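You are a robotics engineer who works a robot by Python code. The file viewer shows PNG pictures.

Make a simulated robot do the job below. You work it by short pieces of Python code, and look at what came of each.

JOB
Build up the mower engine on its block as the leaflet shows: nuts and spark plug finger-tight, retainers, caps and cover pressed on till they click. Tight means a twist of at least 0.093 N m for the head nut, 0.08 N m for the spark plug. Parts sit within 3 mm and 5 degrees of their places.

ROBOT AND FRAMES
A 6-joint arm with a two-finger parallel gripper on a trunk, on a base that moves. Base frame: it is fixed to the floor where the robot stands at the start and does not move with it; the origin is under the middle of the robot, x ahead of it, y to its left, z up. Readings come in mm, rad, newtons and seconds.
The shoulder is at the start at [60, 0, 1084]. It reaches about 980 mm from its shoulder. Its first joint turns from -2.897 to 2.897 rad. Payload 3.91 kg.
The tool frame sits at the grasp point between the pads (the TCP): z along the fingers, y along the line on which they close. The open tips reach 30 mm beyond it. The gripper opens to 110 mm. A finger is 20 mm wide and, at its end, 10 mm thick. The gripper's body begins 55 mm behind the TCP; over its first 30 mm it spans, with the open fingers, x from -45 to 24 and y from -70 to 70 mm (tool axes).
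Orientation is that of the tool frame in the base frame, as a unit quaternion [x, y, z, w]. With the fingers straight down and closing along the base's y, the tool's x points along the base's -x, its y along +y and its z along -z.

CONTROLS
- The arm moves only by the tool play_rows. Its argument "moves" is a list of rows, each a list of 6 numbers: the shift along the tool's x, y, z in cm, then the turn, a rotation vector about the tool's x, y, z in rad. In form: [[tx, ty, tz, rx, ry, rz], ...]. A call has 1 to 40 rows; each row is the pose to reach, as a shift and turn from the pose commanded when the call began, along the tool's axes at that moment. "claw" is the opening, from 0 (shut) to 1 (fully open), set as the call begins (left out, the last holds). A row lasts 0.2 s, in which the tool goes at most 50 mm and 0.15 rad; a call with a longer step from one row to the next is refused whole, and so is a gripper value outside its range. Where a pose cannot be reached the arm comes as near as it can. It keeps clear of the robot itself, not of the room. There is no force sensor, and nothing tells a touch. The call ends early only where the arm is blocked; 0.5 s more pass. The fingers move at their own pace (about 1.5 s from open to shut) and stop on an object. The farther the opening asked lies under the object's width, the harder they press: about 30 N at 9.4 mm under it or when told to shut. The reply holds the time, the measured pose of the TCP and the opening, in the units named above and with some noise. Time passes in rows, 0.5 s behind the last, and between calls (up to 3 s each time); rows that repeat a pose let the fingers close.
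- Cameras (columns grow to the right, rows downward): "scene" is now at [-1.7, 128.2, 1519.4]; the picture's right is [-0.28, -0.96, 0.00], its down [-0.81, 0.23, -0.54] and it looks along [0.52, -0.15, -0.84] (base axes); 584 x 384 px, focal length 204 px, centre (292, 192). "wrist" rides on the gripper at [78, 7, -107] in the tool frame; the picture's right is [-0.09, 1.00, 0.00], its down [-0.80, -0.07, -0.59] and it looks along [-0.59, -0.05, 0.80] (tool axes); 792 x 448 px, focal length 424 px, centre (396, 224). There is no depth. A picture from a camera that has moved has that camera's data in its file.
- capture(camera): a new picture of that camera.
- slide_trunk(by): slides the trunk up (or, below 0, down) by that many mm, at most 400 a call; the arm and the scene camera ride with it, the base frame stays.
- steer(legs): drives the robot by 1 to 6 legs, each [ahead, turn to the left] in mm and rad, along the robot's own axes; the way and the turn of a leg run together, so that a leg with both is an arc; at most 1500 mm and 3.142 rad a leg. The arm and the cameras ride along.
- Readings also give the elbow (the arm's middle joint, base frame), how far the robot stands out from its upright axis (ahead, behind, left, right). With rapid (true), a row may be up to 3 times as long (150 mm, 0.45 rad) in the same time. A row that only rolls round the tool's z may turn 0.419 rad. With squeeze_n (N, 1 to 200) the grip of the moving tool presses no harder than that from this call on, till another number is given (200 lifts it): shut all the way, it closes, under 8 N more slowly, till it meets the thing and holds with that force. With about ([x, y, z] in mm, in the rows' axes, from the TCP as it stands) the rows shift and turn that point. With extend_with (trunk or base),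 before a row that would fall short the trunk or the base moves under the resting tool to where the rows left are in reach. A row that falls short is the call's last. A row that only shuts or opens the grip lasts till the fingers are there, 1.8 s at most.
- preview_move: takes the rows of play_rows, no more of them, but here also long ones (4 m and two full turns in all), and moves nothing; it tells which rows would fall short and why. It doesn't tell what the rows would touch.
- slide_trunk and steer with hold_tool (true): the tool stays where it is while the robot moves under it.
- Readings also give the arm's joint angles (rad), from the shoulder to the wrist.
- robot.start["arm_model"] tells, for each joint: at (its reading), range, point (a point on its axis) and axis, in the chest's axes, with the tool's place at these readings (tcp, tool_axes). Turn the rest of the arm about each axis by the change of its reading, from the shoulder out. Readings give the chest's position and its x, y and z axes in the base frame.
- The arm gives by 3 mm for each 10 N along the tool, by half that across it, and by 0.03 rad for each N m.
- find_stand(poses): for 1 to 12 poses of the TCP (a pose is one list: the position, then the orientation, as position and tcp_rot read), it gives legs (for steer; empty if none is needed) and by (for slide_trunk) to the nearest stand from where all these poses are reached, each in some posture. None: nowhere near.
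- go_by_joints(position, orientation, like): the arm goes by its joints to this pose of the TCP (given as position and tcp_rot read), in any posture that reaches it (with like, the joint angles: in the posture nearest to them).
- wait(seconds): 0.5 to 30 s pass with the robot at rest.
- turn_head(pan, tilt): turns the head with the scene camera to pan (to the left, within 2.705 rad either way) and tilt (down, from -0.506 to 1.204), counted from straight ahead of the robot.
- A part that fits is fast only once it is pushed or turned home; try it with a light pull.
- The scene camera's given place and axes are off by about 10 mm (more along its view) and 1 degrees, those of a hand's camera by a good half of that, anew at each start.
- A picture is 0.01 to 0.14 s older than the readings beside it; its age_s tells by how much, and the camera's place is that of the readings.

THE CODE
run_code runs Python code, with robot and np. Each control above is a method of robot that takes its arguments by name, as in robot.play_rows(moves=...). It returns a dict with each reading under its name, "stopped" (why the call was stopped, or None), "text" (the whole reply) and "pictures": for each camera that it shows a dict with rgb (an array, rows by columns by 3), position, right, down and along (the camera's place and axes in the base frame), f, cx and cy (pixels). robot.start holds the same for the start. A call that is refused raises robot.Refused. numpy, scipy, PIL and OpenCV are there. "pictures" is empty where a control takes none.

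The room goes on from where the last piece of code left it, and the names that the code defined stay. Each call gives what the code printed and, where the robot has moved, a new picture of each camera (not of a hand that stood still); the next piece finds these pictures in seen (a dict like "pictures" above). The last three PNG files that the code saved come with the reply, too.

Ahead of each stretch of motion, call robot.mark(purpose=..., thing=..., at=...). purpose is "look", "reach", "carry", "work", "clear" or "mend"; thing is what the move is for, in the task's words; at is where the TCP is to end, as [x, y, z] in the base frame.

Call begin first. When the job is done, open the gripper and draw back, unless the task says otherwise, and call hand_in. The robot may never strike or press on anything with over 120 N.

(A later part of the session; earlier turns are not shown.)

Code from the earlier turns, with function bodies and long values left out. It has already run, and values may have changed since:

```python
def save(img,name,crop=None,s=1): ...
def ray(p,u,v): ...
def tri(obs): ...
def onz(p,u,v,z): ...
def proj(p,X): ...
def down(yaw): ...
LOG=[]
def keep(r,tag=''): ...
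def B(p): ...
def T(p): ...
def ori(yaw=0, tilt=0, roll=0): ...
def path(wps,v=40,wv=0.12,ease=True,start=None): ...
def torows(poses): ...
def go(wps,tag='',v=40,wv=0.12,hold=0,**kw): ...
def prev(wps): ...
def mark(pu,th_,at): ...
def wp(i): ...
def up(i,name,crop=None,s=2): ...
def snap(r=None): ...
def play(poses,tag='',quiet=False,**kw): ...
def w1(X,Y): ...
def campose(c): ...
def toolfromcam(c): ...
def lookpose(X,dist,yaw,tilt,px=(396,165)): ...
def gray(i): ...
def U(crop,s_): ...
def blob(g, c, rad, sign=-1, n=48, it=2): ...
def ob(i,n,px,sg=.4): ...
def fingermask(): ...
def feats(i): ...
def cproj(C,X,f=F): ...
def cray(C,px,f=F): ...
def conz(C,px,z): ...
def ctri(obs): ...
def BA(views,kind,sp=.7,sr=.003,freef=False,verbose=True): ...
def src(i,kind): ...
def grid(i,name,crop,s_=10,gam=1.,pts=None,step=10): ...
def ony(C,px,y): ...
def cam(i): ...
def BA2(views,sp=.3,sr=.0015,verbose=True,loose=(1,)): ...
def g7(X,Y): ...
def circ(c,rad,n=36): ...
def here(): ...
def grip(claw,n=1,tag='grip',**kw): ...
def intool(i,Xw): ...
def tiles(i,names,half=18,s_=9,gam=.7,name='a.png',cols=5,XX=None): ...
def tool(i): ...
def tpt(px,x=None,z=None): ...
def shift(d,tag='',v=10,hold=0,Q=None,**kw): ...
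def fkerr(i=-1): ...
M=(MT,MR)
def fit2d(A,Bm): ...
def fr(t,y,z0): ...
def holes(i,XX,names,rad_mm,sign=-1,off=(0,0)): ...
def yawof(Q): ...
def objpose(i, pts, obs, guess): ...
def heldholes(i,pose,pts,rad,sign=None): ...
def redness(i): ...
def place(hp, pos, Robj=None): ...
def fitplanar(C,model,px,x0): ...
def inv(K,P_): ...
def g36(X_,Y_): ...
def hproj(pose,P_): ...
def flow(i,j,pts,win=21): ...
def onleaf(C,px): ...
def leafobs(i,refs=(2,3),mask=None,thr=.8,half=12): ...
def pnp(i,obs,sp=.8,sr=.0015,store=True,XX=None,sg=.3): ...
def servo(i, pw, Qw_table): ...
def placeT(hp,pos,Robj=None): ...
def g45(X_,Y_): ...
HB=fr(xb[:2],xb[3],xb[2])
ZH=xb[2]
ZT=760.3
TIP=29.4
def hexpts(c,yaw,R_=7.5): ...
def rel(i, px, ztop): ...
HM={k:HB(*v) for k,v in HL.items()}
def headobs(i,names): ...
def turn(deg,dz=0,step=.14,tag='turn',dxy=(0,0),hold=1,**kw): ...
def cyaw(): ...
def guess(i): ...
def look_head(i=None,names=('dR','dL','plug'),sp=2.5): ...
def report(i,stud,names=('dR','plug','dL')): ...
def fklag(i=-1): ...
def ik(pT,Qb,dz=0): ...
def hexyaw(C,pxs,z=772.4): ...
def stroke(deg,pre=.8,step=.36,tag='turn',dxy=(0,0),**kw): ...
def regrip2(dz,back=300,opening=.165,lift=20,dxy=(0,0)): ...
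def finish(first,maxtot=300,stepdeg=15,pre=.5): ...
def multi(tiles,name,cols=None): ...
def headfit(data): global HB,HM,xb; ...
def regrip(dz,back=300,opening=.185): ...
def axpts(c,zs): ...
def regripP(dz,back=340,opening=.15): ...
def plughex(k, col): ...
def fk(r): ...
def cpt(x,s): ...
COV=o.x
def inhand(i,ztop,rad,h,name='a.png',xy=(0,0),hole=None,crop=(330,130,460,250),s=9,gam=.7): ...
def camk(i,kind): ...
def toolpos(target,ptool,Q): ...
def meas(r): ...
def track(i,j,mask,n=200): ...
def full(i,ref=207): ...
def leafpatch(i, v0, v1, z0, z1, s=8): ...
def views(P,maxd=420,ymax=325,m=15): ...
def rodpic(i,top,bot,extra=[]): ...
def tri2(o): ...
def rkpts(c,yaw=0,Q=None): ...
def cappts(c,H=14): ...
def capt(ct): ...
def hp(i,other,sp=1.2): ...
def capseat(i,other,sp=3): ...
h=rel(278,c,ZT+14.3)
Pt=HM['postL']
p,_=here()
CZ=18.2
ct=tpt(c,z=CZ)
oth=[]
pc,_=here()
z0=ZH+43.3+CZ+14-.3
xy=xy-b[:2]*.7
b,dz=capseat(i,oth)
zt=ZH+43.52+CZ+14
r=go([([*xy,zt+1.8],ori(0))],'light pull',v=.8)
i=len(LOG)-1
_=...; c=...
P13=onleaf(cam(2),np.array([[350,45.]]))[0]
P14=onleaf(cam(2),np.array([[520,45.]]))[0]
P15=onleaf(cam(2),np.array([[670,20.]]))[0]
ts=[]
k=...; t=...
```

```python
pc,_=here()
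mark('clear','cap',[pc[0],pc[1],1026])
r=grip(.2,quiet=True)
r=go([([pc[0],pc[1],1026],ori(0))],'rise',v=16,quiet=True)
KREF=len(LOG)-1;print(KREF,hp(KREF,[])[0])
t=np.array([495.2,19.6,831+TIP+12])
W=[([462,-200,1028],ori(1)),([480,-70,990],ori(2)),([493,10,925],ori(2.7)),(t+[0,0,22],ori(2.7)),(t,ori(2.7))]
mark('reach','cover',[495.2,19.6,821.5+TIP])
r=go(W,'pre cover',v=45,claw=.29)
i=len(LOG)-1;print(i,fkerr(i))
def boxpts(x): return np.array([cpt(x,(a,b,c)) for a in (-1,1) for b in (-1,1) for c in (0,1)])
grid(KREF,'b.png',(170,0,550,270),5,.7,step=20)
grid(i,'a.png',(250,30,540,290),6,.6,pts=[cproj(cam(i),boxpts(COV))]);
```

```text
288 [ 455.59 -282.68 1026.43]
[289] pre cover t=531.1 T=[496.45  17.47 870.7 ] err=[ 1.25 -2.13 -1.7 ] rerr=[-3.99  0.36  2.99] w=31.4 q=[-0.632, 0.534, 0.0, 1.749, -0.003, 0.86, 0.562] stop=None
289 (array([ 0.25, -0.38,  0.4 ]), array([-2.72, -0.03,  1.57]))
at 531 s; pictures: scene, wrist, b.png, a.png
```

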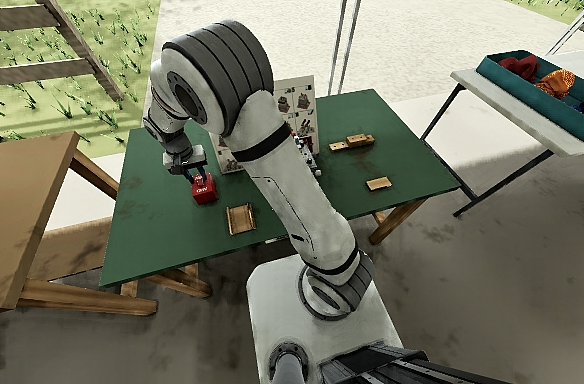

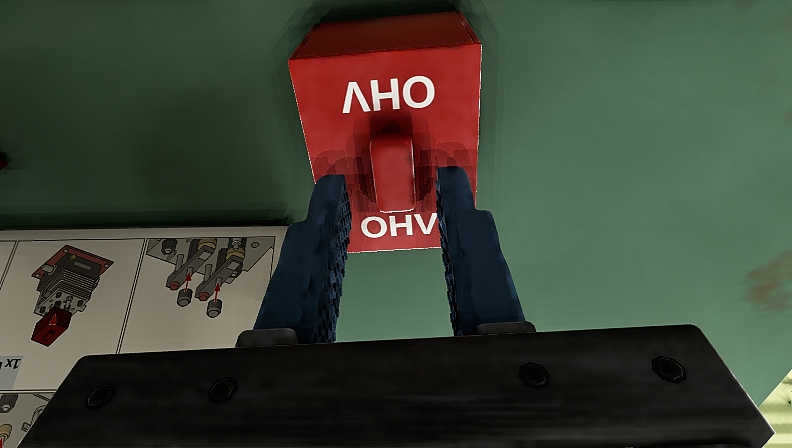

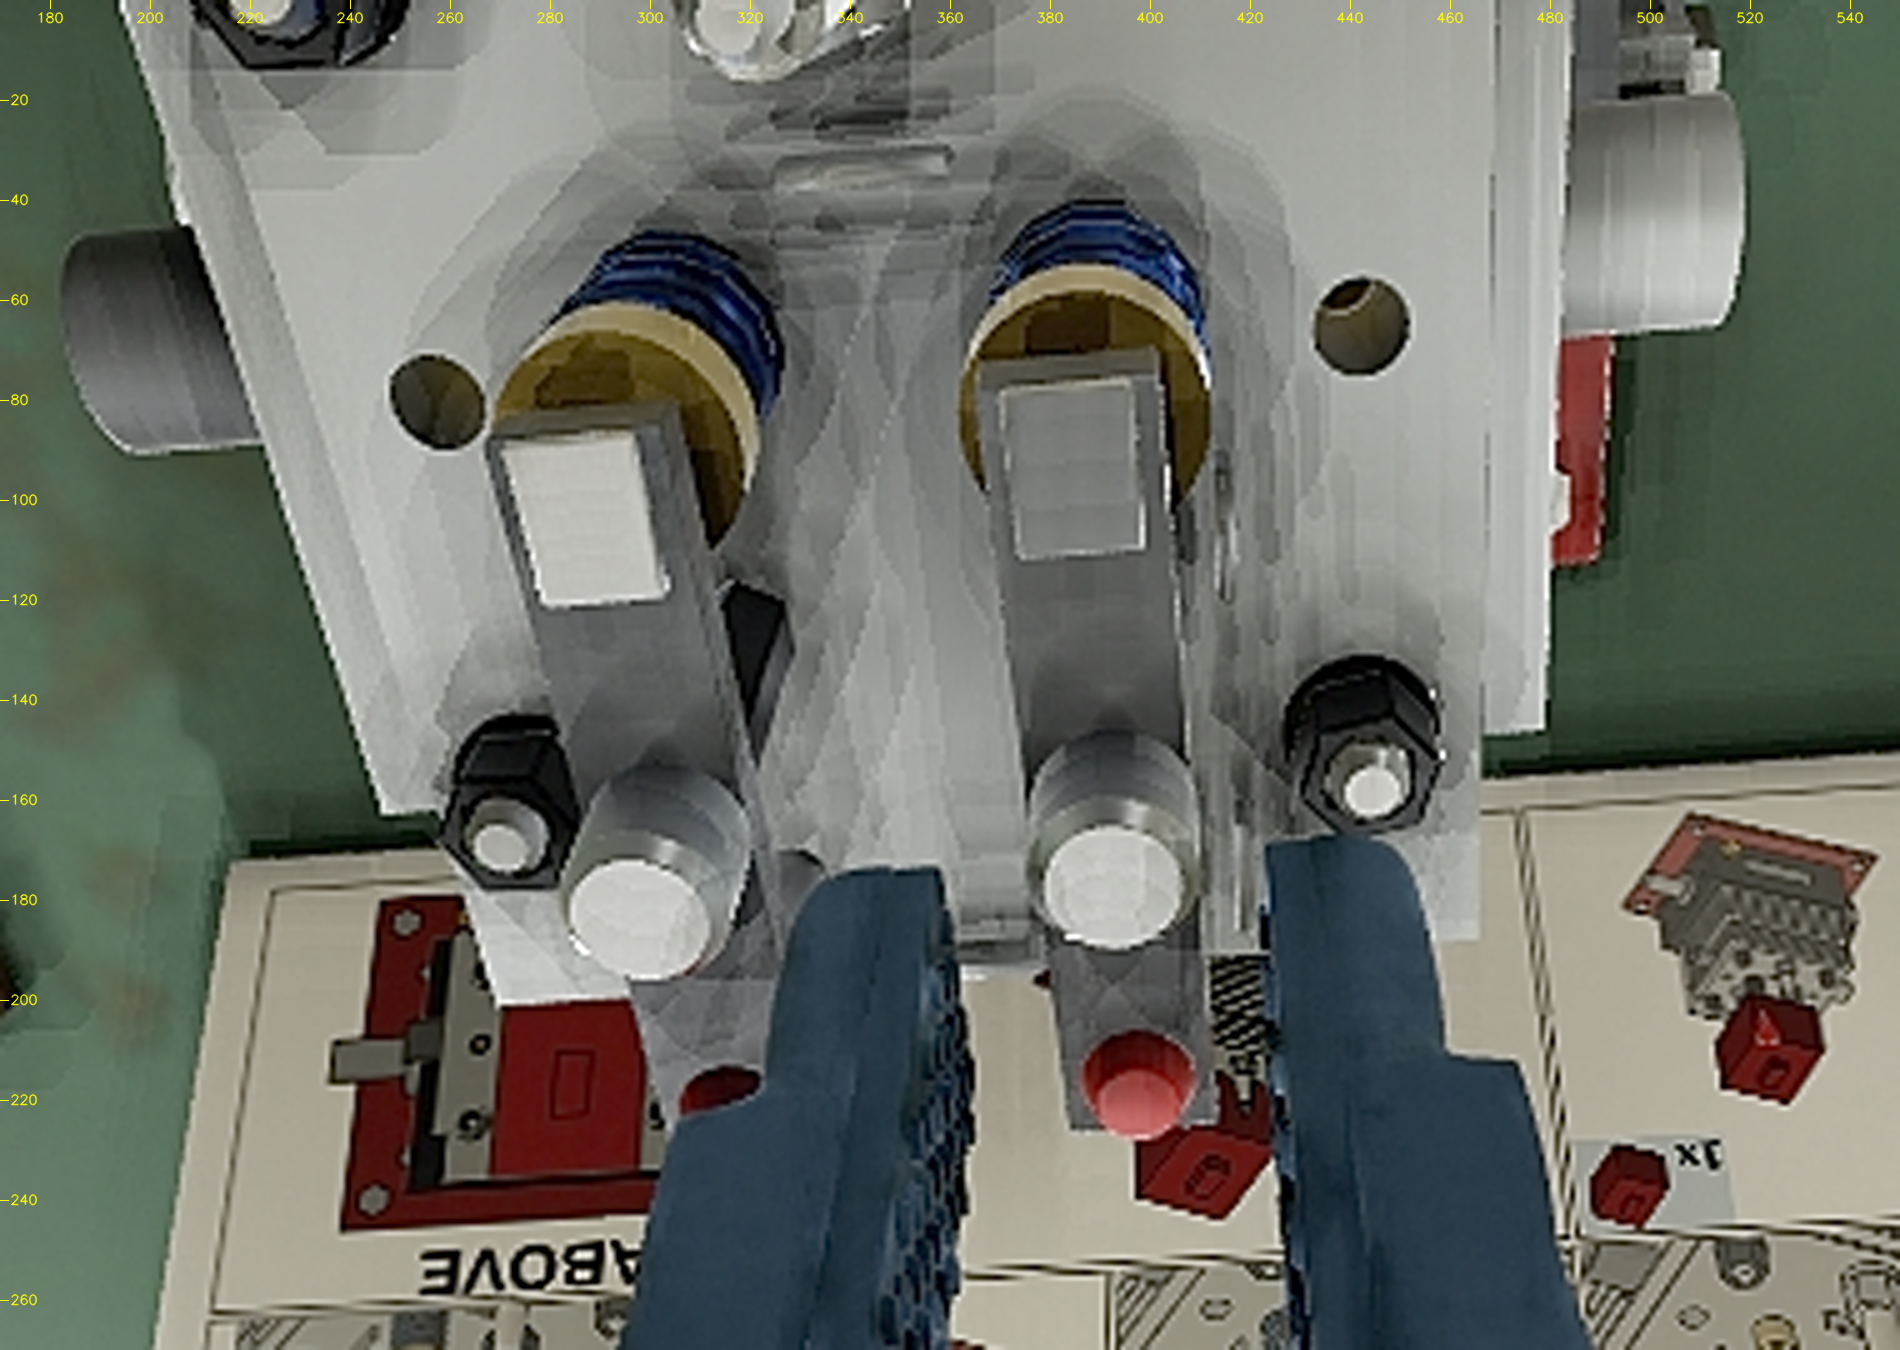

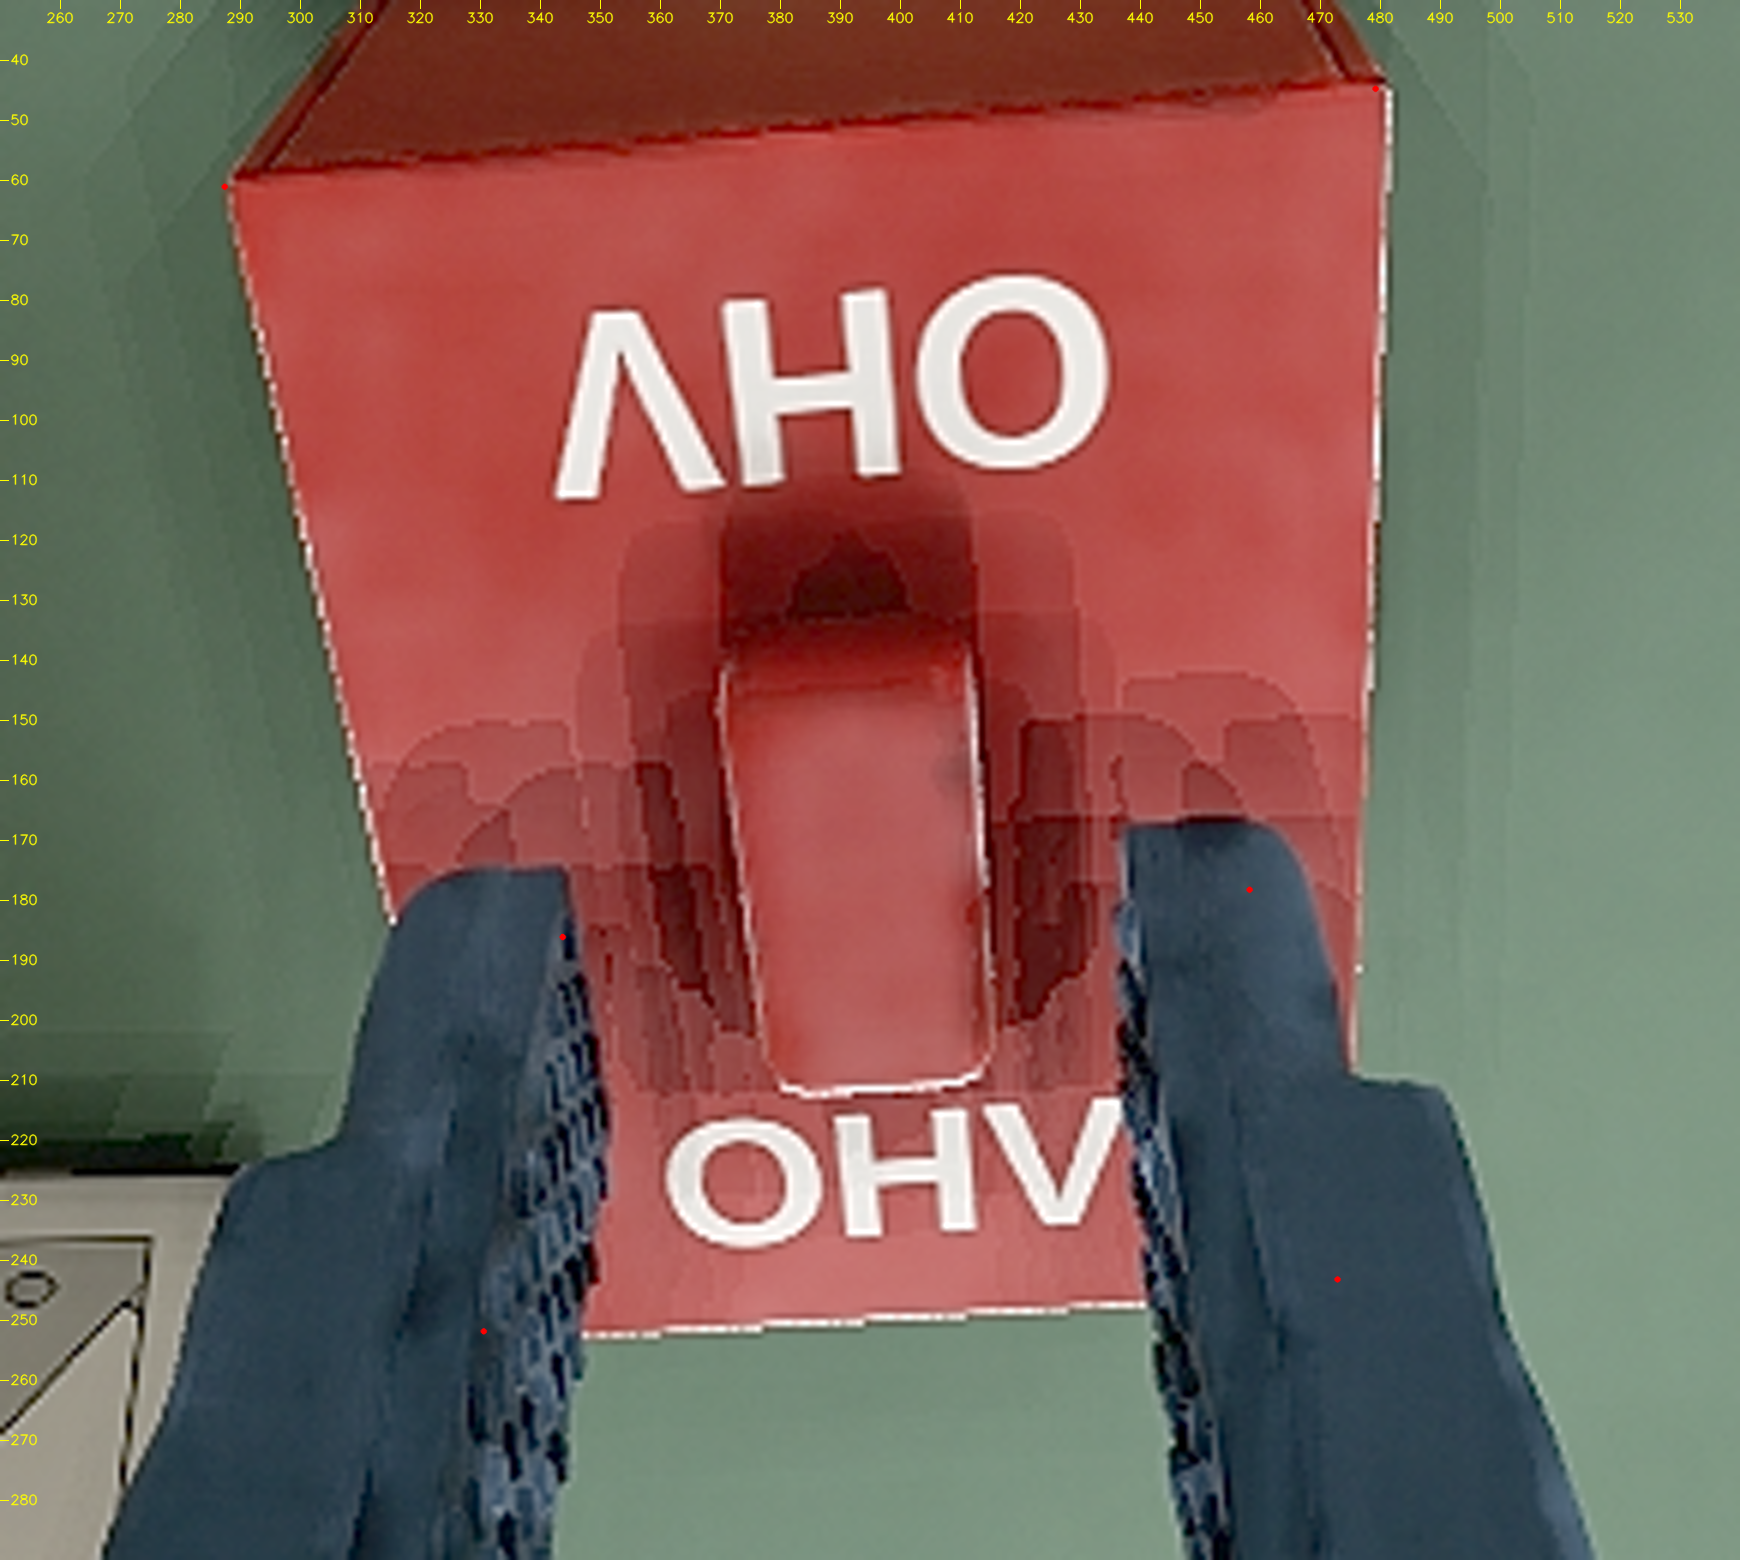

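```python
for z in (820.5,821.5,822.5):
    q=np.array([rel(289,px,z) for px in [(288,59.8),(482,43.5),(315,184),(476,208),(347,253.2),(441,247.7)]])
    e1=q[2]-q[0];e2=q[3]-q[1];f=q[1]-q[0]
    print(z,'W',np.linalg.norm(f),'yaw',np.degrees(np.arctan2(e1[1],e1[0])),np.degrees(np.arctan2(e2[1],e2[0])),np.degrees(np.arctan2(-f[0],f[1])))
    ya=np.radians(3);a=np.array([np.cos(ya),np.sin(ya),0]);L=(q[4:].mean(0)-q[:2].mean(0))@a;print(' L',L,'centre',q[:2].mean(0)+a*L/2)
bt=np.array([rel(289,px,ZT) for px in [(320.5,22.5),(458,10.5)]]);print(bt)
grid(289,'a.png',(280,0,490,70),9,.5);
```

```text
820.5 W 68.53177441873805 yaw 2.281547114326229 2.677111096281891 2.6730719126552
 L 90.73206005530625 centre [495.87  20.45 820.5 ]
821.5 W 68.09219574950066 yaw 2.2815471143262345 2.677111096281888 2.673071912655197
 L 90.15008361365483 centre [495.33  20.48 821.5 ]
822.5 W 67.65261708026327 yaw 2.2815471143262314 2.6771110962818954 2.673071912655194
 L 89.56810717200331 centre [494.79  20.5  822.5 ]
[[451.56 -13.43 760.3 ]
 [448.62  50.77 760.3 ]]
at 531 s; pictures: a.png
```

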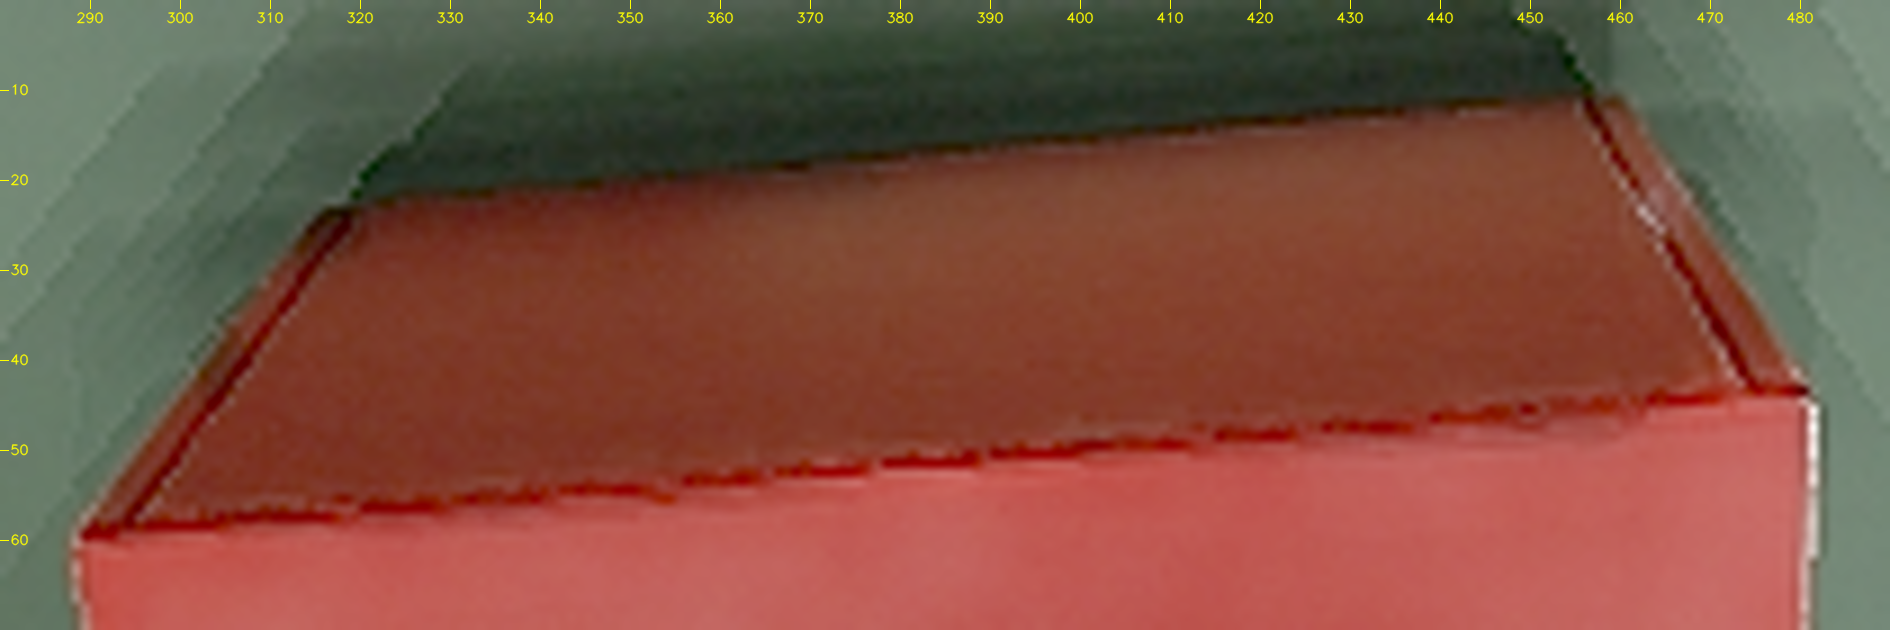

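```python
r=go([([494.9,20.5,822.3+1.3+TIP],ori(2.5))],'down cover',v=12)
print(fkerr())
r=grip(0,squeeze_n=200)
i=len(LOG)-1;print(i,fkerr(i))
CL,CW,CH=89.6,67.8,62
def cbox(z,x=0,y=0):
    e=np.linspace(-1,1,12)
    top=[[x+a*CL/2,y+b*CW/2,z] for a in (-1,1) for b in e]+[[x+a*CL/2,y+b*CW/2,z] for a in e for b in (-1,1)]
    return np.array(top+[[x+CL/2,y+b*CW/2,z+CH] for b in e])
grid(i,'a.png',(250,0,540,310),6,.6,pts=[cproj(M,cbox(TIP+1.3))]);
```

```text
[290] down cover t=531.9 T=[494.77  19.5  853.3 ] err=[-0.13 -1.    0.3 ] rerr=[-0.18 -1.99 -3.7 ] w=31.4 q=[-0.634, 0.562, 0.0, 1.763, -0.003, 0.817, 0.572] stop=None
(array([-0.07, -0.38,  0.59]), array([-1.99, -1.02, -2.85]))
[291] grip t=532.6 T=[494.89  19.58 853.3 ] err=[-0.01 -0.92  0.3 ] rerr=[-0.18 -1.99 -3.7 ] w=15.5 q=[-0.634, 0.562, 0.0, 1.763, -0.003, 0.817, 0.572] stop=None
291 (array([-0.07, -0.38,  0.54]), array([-2.04, -0.96, -2.85]))
at 533 s; pictures: scene, wrist, a.png
```

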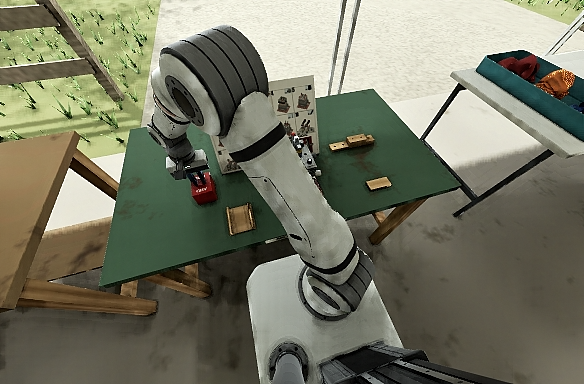

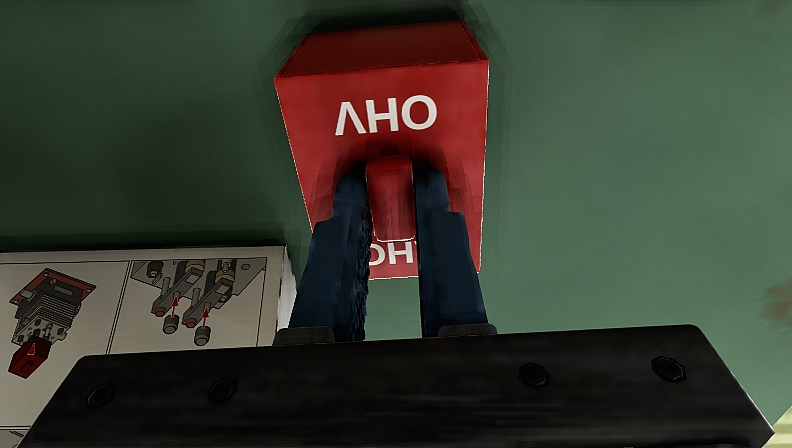

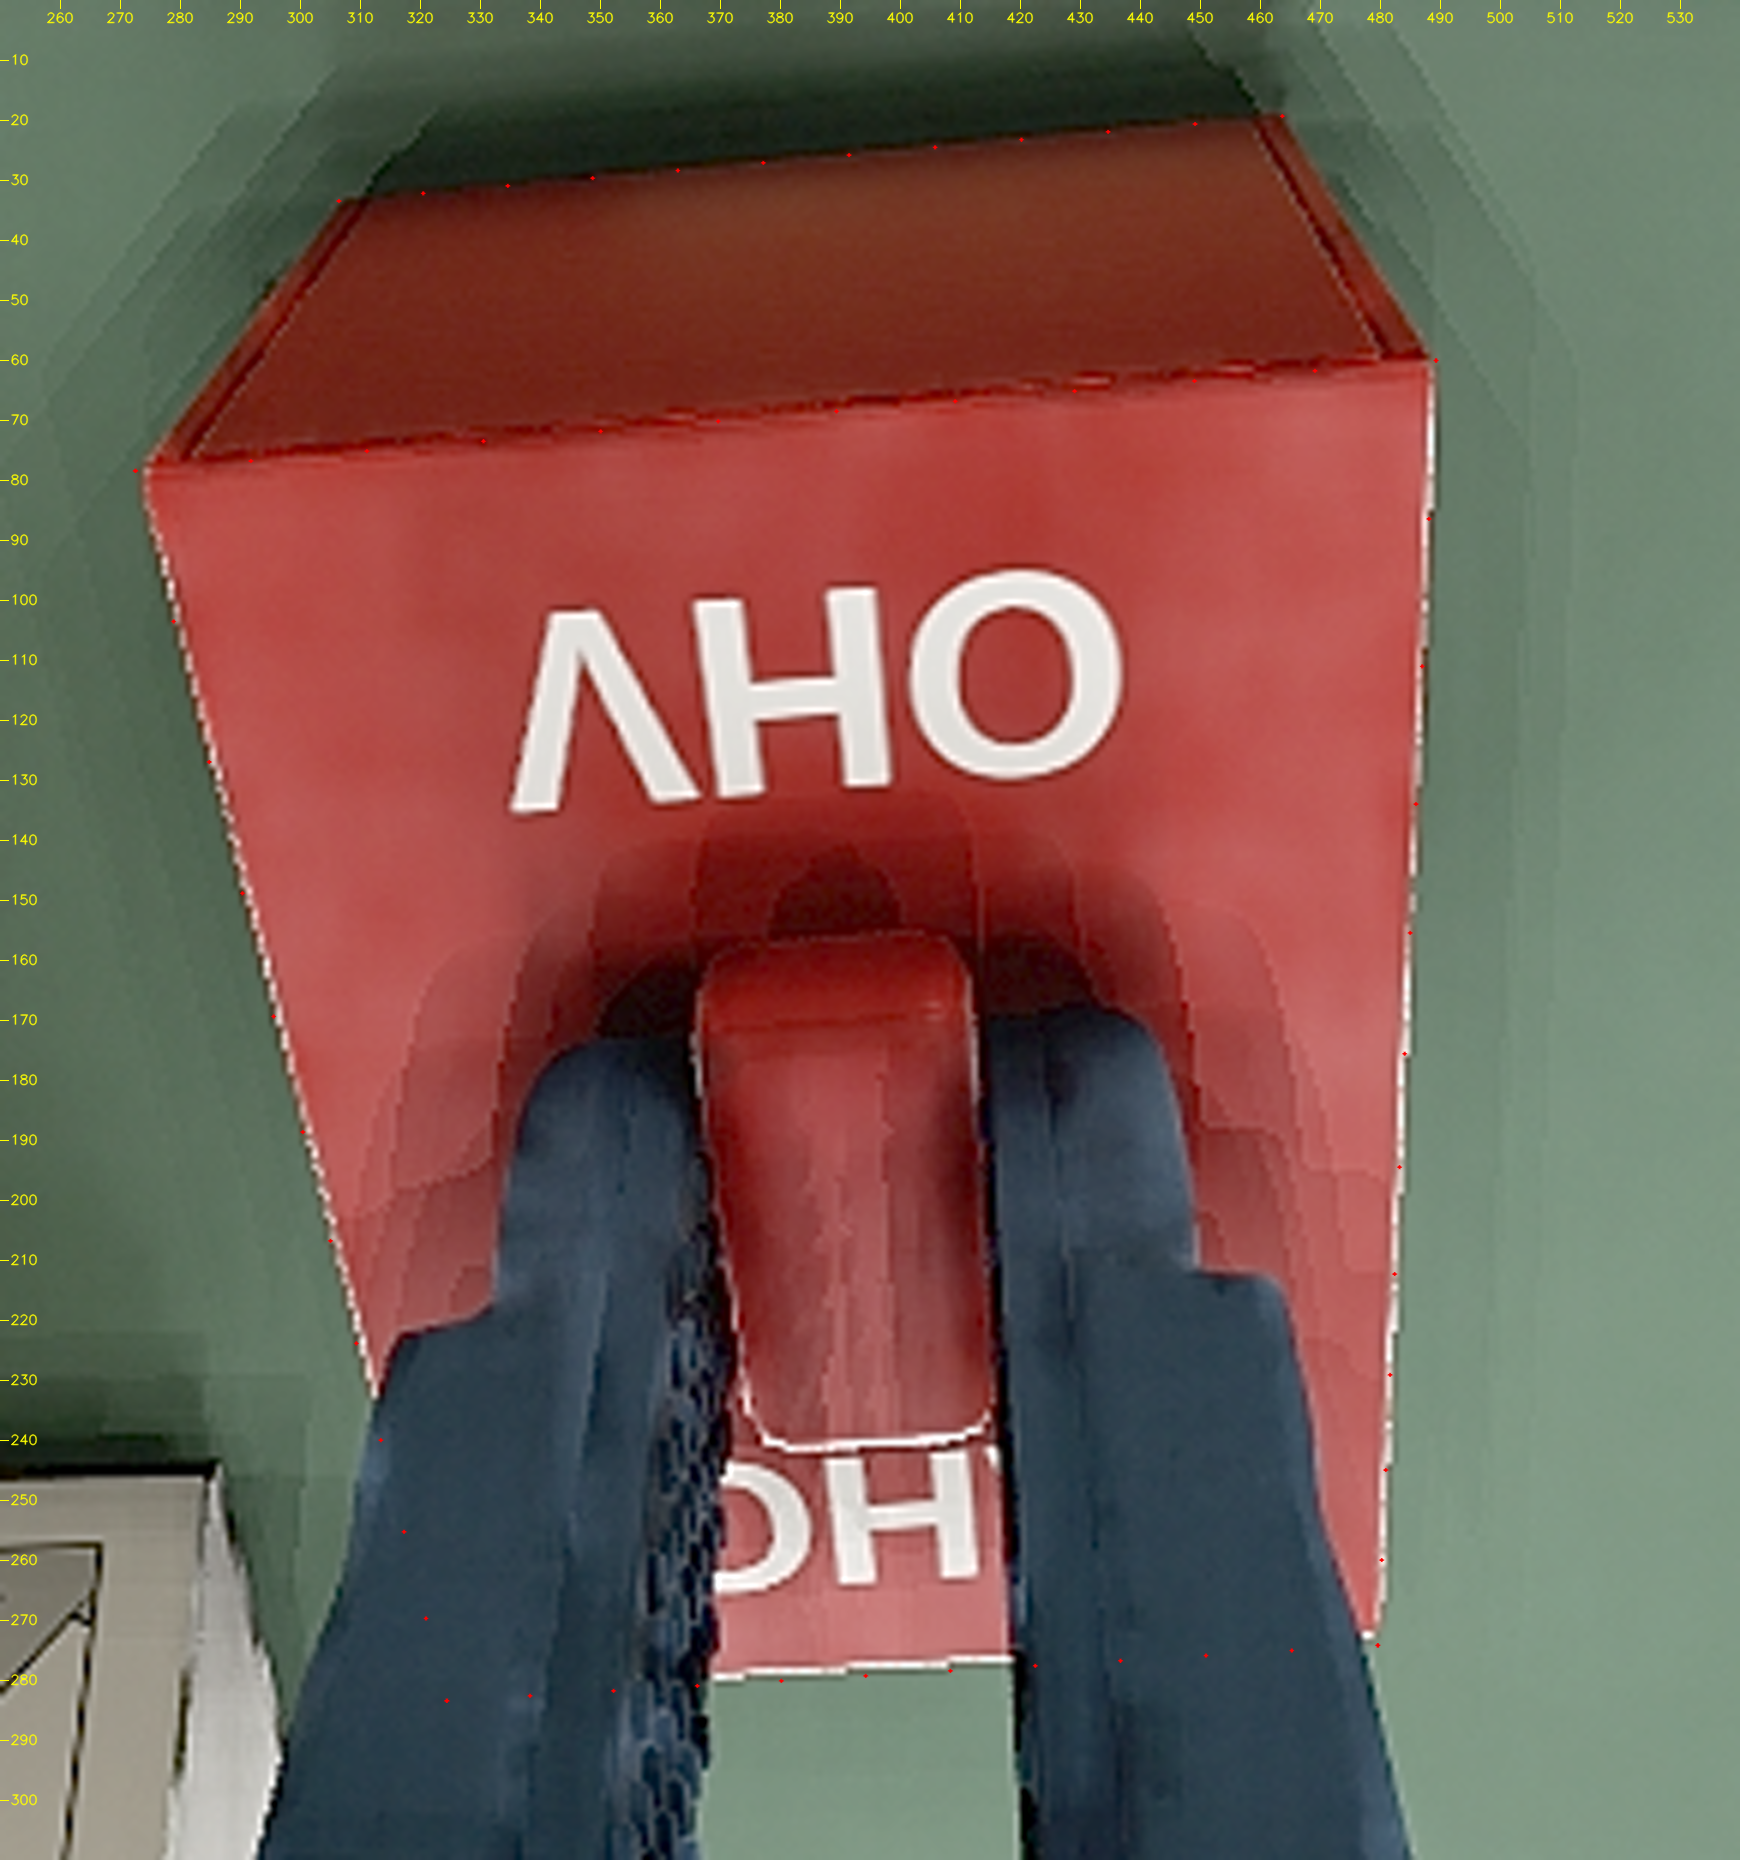

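```python
CB=np.array([0,0,92.7])
TC=HB(22.6,0,0);print(TC)
t=TC+[0,0,92.7+50]
mark('carry','cover',TC+[0,0,92.7])
p,_=here()
r=go([([p[0],p[1],885],ori(2.5)),([490,-10,985],ori(2.2)),([475,-110,1075],ori(1.3)),([460,-215,1098],ori(.3)),([t[0],t[1]+10,1098],ori(-.1)),(t+[0,0,18],ori(-.1)),(t,ori(-.1))],'cover above',v=38)
i=len(LOG)-1;print(i,fkerr(i));guess(i)
grid(i,'a.png',(220,0,560,310),5.5,.6,pts=[cproj(M,cbox(TIP+1.3)),np.r_[cproj(cam(i),circ(HM['dL'],4.1,16)),cproj(cam(i),circ(HM['dR'],4.1,16))]]);
```

```text
[ 453.51 -301.74  927.  ]
[292] cover above t=536.0 T=[ 453.71 -304.16 1068.4 ] err=[ 0.19 -2.42 -1.3 ] rerr=[-2.21 -1.76  1.24] w=15.5 q=[0.007, 0.009, 0.0, 1.909, -0.002, 1.222, -0.028] stop=None
292 (array([ 0.53, -0.35,  0.53]), array([-1.99, -1.42,  0.12]))
at 536 s; pictures: scene, wrist, a.png
```

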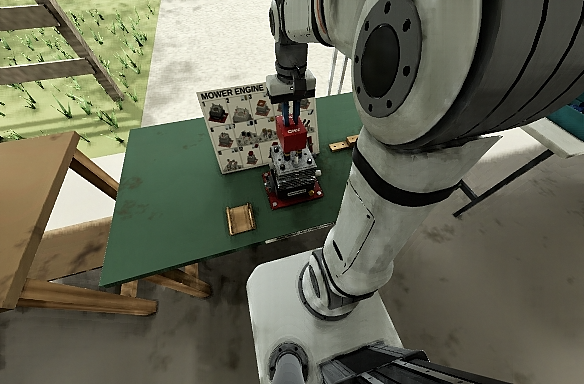

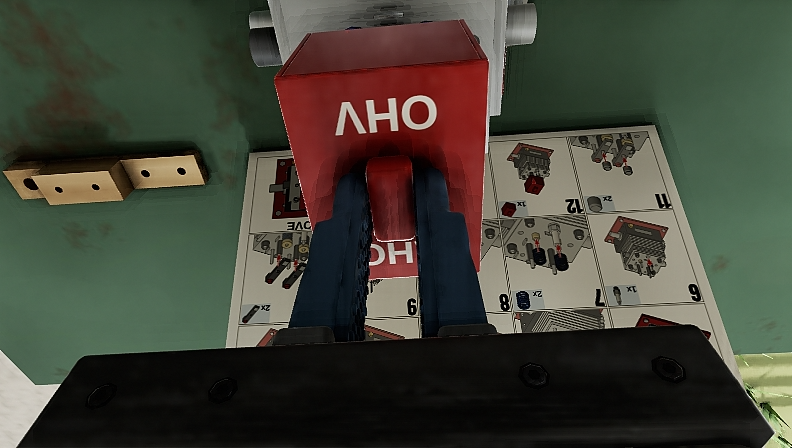

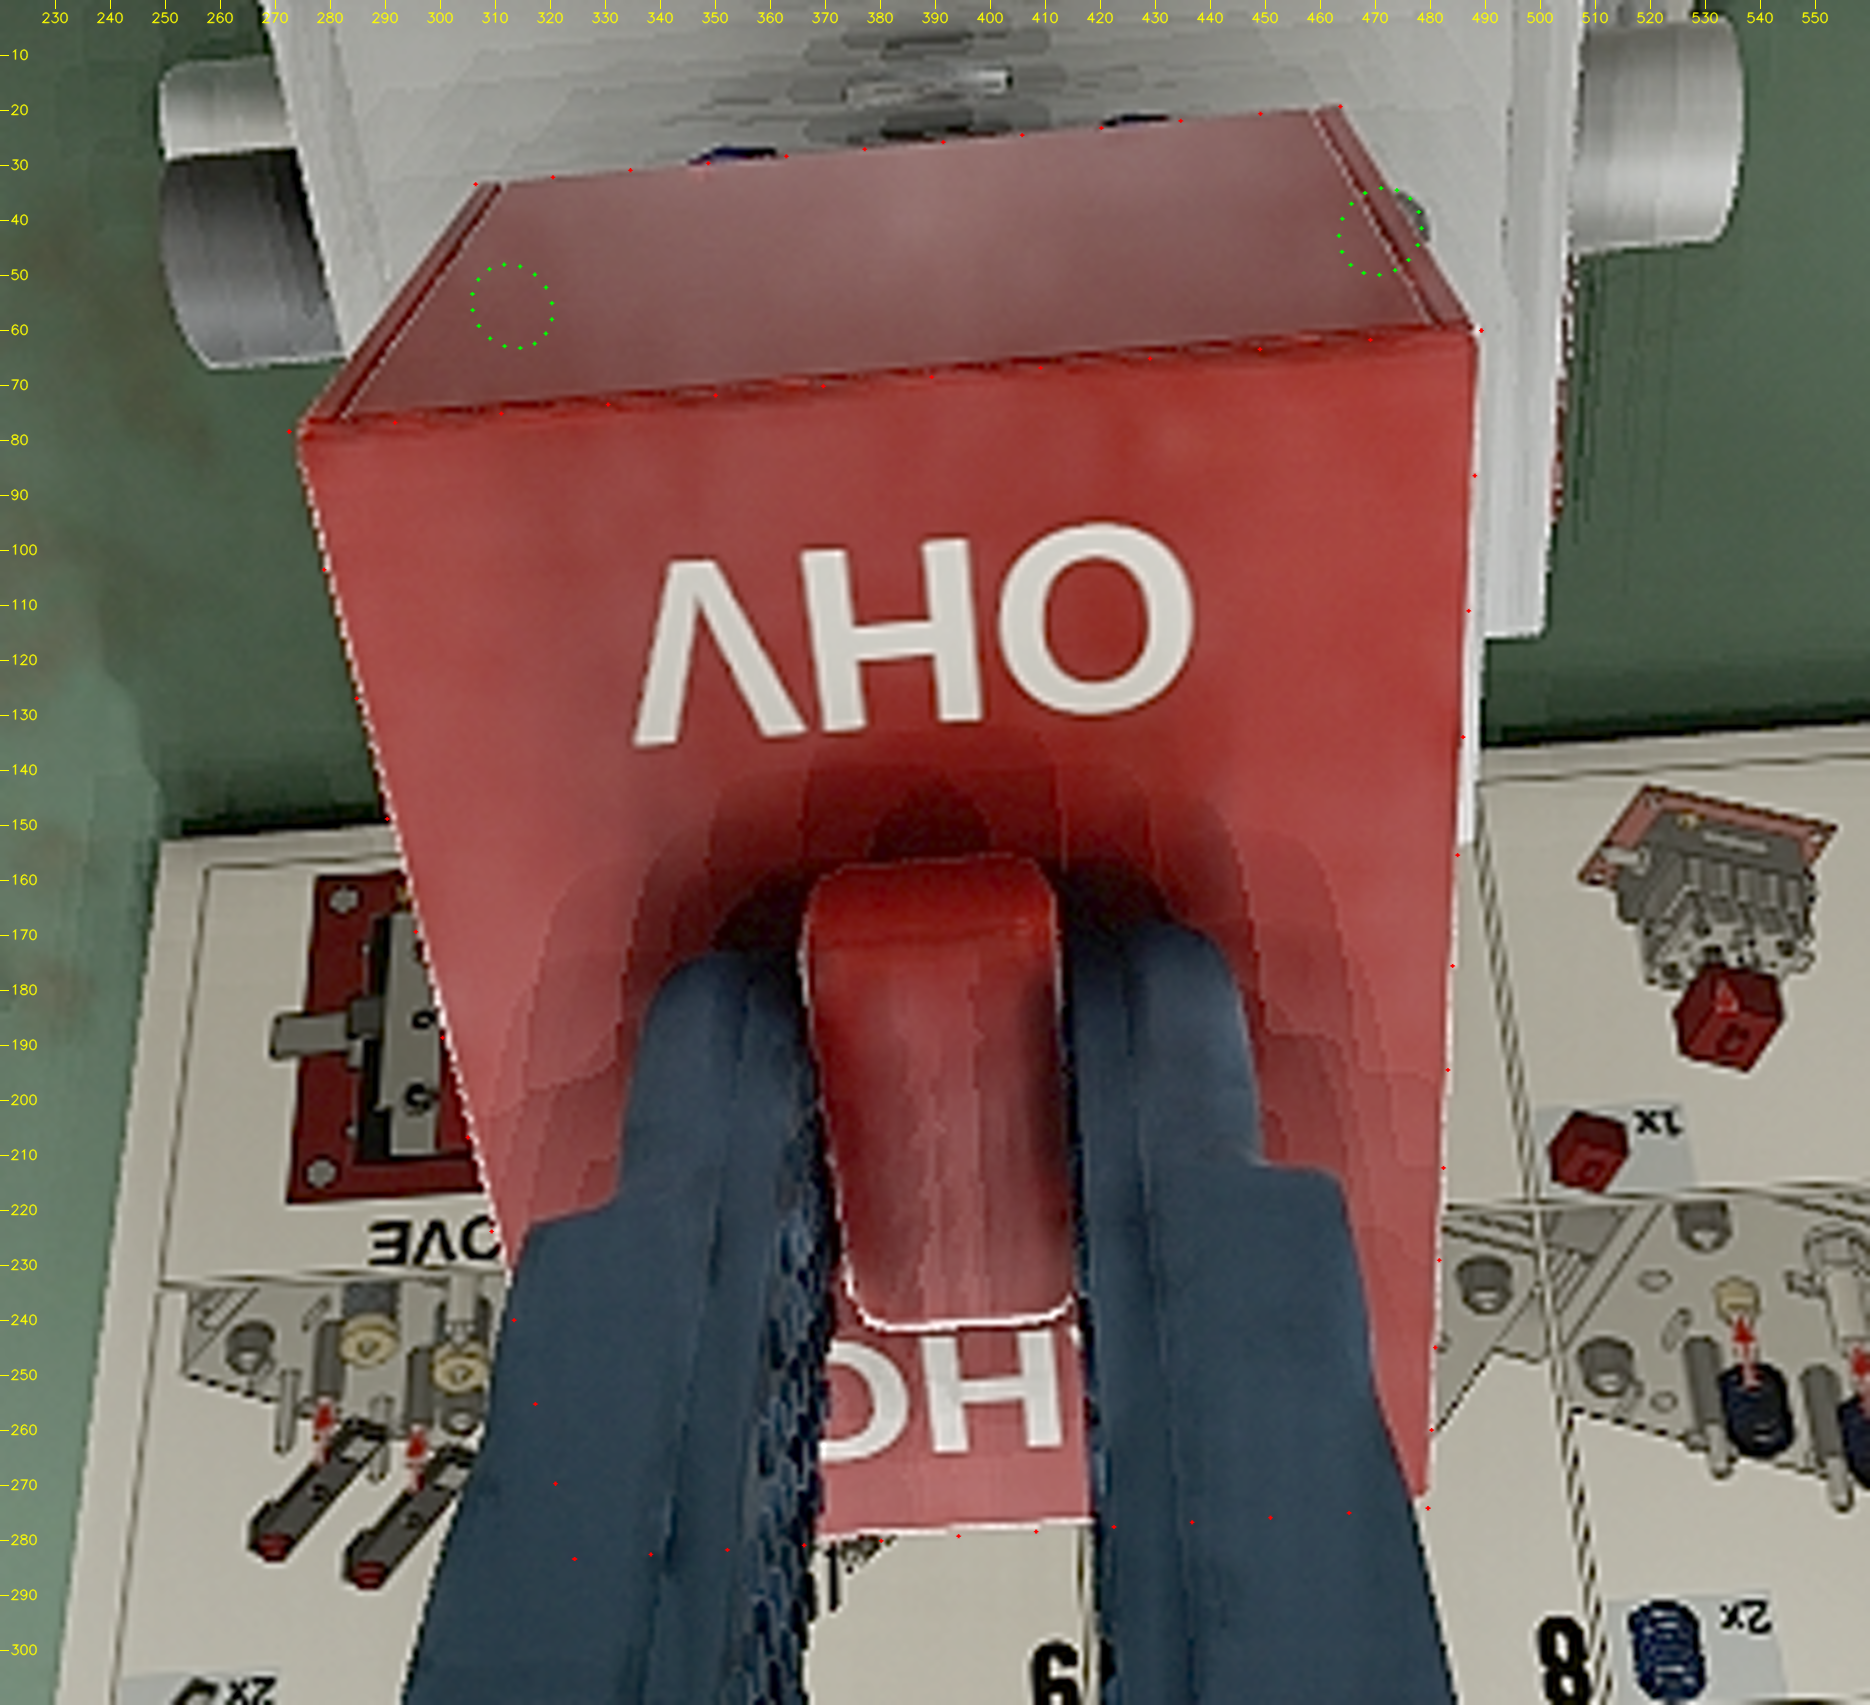

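```python
cL,e=ctri([(cam(288),(479,146)),(cam(262),(557.3,150)),(cam(254),(483,150.5)),(cam(255),(488,170))]);print(inv(HB,cL),e)
cR,e=ctri([(cam(288),(246.6,162.6)),(cam(262),(313,168)),(cam(264),(305.5,188.3)),(cam(281),(243,169))]);print(inv(HB,cR),e)
bL,e=ctri([(cam(288),(465.5,188)),(cam(262),(538.5,193.5)),(cam(254),(468,193.7)),(cam(264),(551,216.7))]);print(inv(HB,bL),e)
def sideedges(i,rows):
    g=gray(i);out=[]
    for sgn,c0 in ((1,cL),(-1,cR)):
        a=inv(HB,c0);line=np.array([HB(u,a[1],a[2]) for u in np.linspace(-52,a[0],400)]);q=cproj(cam(i),line)
        for y in rows[sgn]:
            k=np.argmin(np.abs(q[:,1]-(y+.5)));x=int(round(q[k,0]));v=g[y,x-4:x+5].astype(float)
            d=np.maximum(-sgn*np.diff(v),0);m=np.argmax(d);lo=max(m-1,0);w=d[lo:m+2]
            if d[m]>25: out.append((sgn,y,x-3+(np.arange(lo,lo+len(w))*w).sum()/w.sum(),q[k,0],line[k]))
    return out
for k,rows in ((288,{1:range(118,143,2),-1:range(95,158,3)}),(281,{1:range(118,148,2),-1:range(100,160,3)}),(292,{1:range(100,113,1),-1:range(1,9,1)})):
    o=sideedges(k,rows)
    print(k,[(s,np.round(np.mean([a[2]-a[3] for a in o if a[0]==s]),2),len([a for a in o if a[0]==s])) for s in (1,-1)])
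multi([grid(292,None,(cproj(cam(292),P_)[0]-16,cproj(cam(292),P_)[1]-16,cproj(cam(292),P_)[0]+16,cproj(cam(292),P_)[1]+16),18,.8,pts=[cproj(cam(292),P_)]) for P_ in (cL,bL)]+[grid(292,None,(455,25,490,57),18,.8,pts=[cproj(cam(292),circ(HM['dL'],4.25,40))])],'a.png',3)
```

```text
[44.22 63.13 -3.03] [[0.2, -0.1], [0.0, 0.0], [-0.1, 0.1], [-0.0, -0.0]]
[ 43.7  -62.82  -1.79] [[-0.2, 0.3], [0.3, 0.1], [-0.3, -0.2], [0.1, -0.2]]
[67.76 55.7   0.22] [[-0.3, -0.1], [0.4, -0.1], [0.3, 0.1], [-0.4, 0.1]]
288 [(1, np.float64(-0.13), 13), (-1, np.float64(0.06), 21)]
281 [(1, np.float64(-0.02), 15), (-1, np.float64(-0.08), 20)]
292 [(1, np.float64(0.55), 13), (-1, np.float64(0.15), 8)]
at 536 s; pictures: a.png
```

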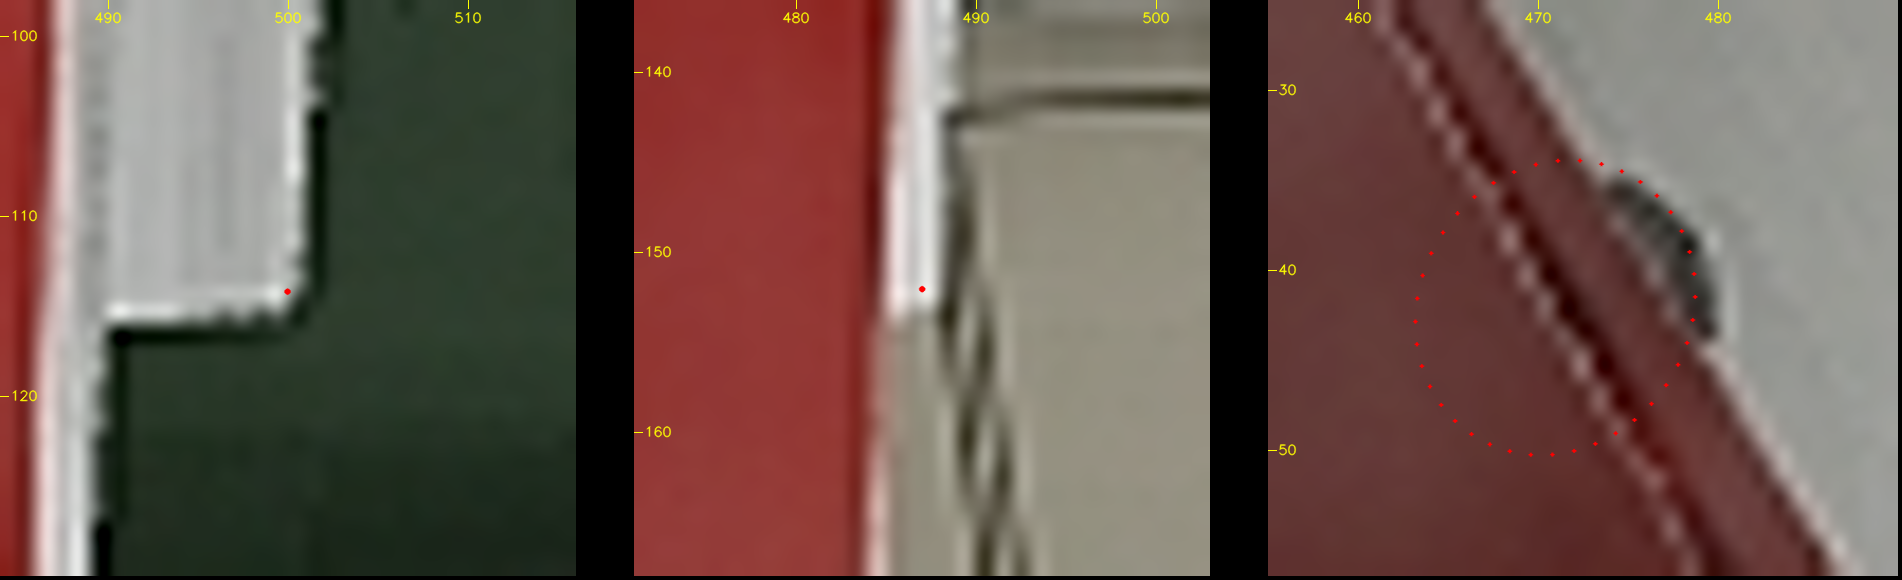

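```python
i=292
o=sideedges(i,{1:range(100,113,4),-1:range(1,9,3)})
obs=[(cL,(500.8,115.6),.3),(bL,(488,153.6),.3),(HM['dL'],cproj(cam(i),HM['dL'])+[1.0,1.0],.6)]
p,Q=pnp(i,obs,sp=.8,sr=.001)
b=p+Q.apply(CB)-TC;print(b,yawof(Q))
pc,_=here();xy=pc[:2]-b[:2]
r=go([([*xy,pc[2]-4],ori(-.1)),([*xy,ZH+92.7+11],ori(-.1))],'cover lower',v=8)
i=len(LOG)-1;print(i,fkerr(i));guess(i)
grid(i,'a.png',(220,0,560,220),5.5,.6,pts=[cproj(M,cbox(TIP+1.3)),np.r_[cproj(cam(i),circ(HM['dL'],4.1,16)),cproj(cam(i),circ(HM['dR'],4.1,16))],cproj(cam(i),np.array([cL,bL,cR]))]);
```

```text
pnp[292] p=[ 453.3  -302.28 1069.2 ] d=[-0.22 -0.54 -0.5  -0.15  0.12 -0.01] n=3 med=0.11 res=[ 0.1 -0.  -0.1 -0.1 -0.   0.4]
[-0.1  -0.74 49.5 ] -0.09339665400942118
[293] cover lower t=537.8 T=[ 455.63 -302.04 1030.2 ] err=[ 2.02 -1.03 -0.5 ] rerr=[-2.21 -1.76  1.24] w=15.5 q=[0.007, 0.04, 0.0, 1.984, -0.002, 1.117, -0.026] stop=None
293 (array([ 1.  , -1.09,  0.44]), array([-1.84, -0.53, -1.67]))
at 538 s; pictures: scene, wrist, a.png
```

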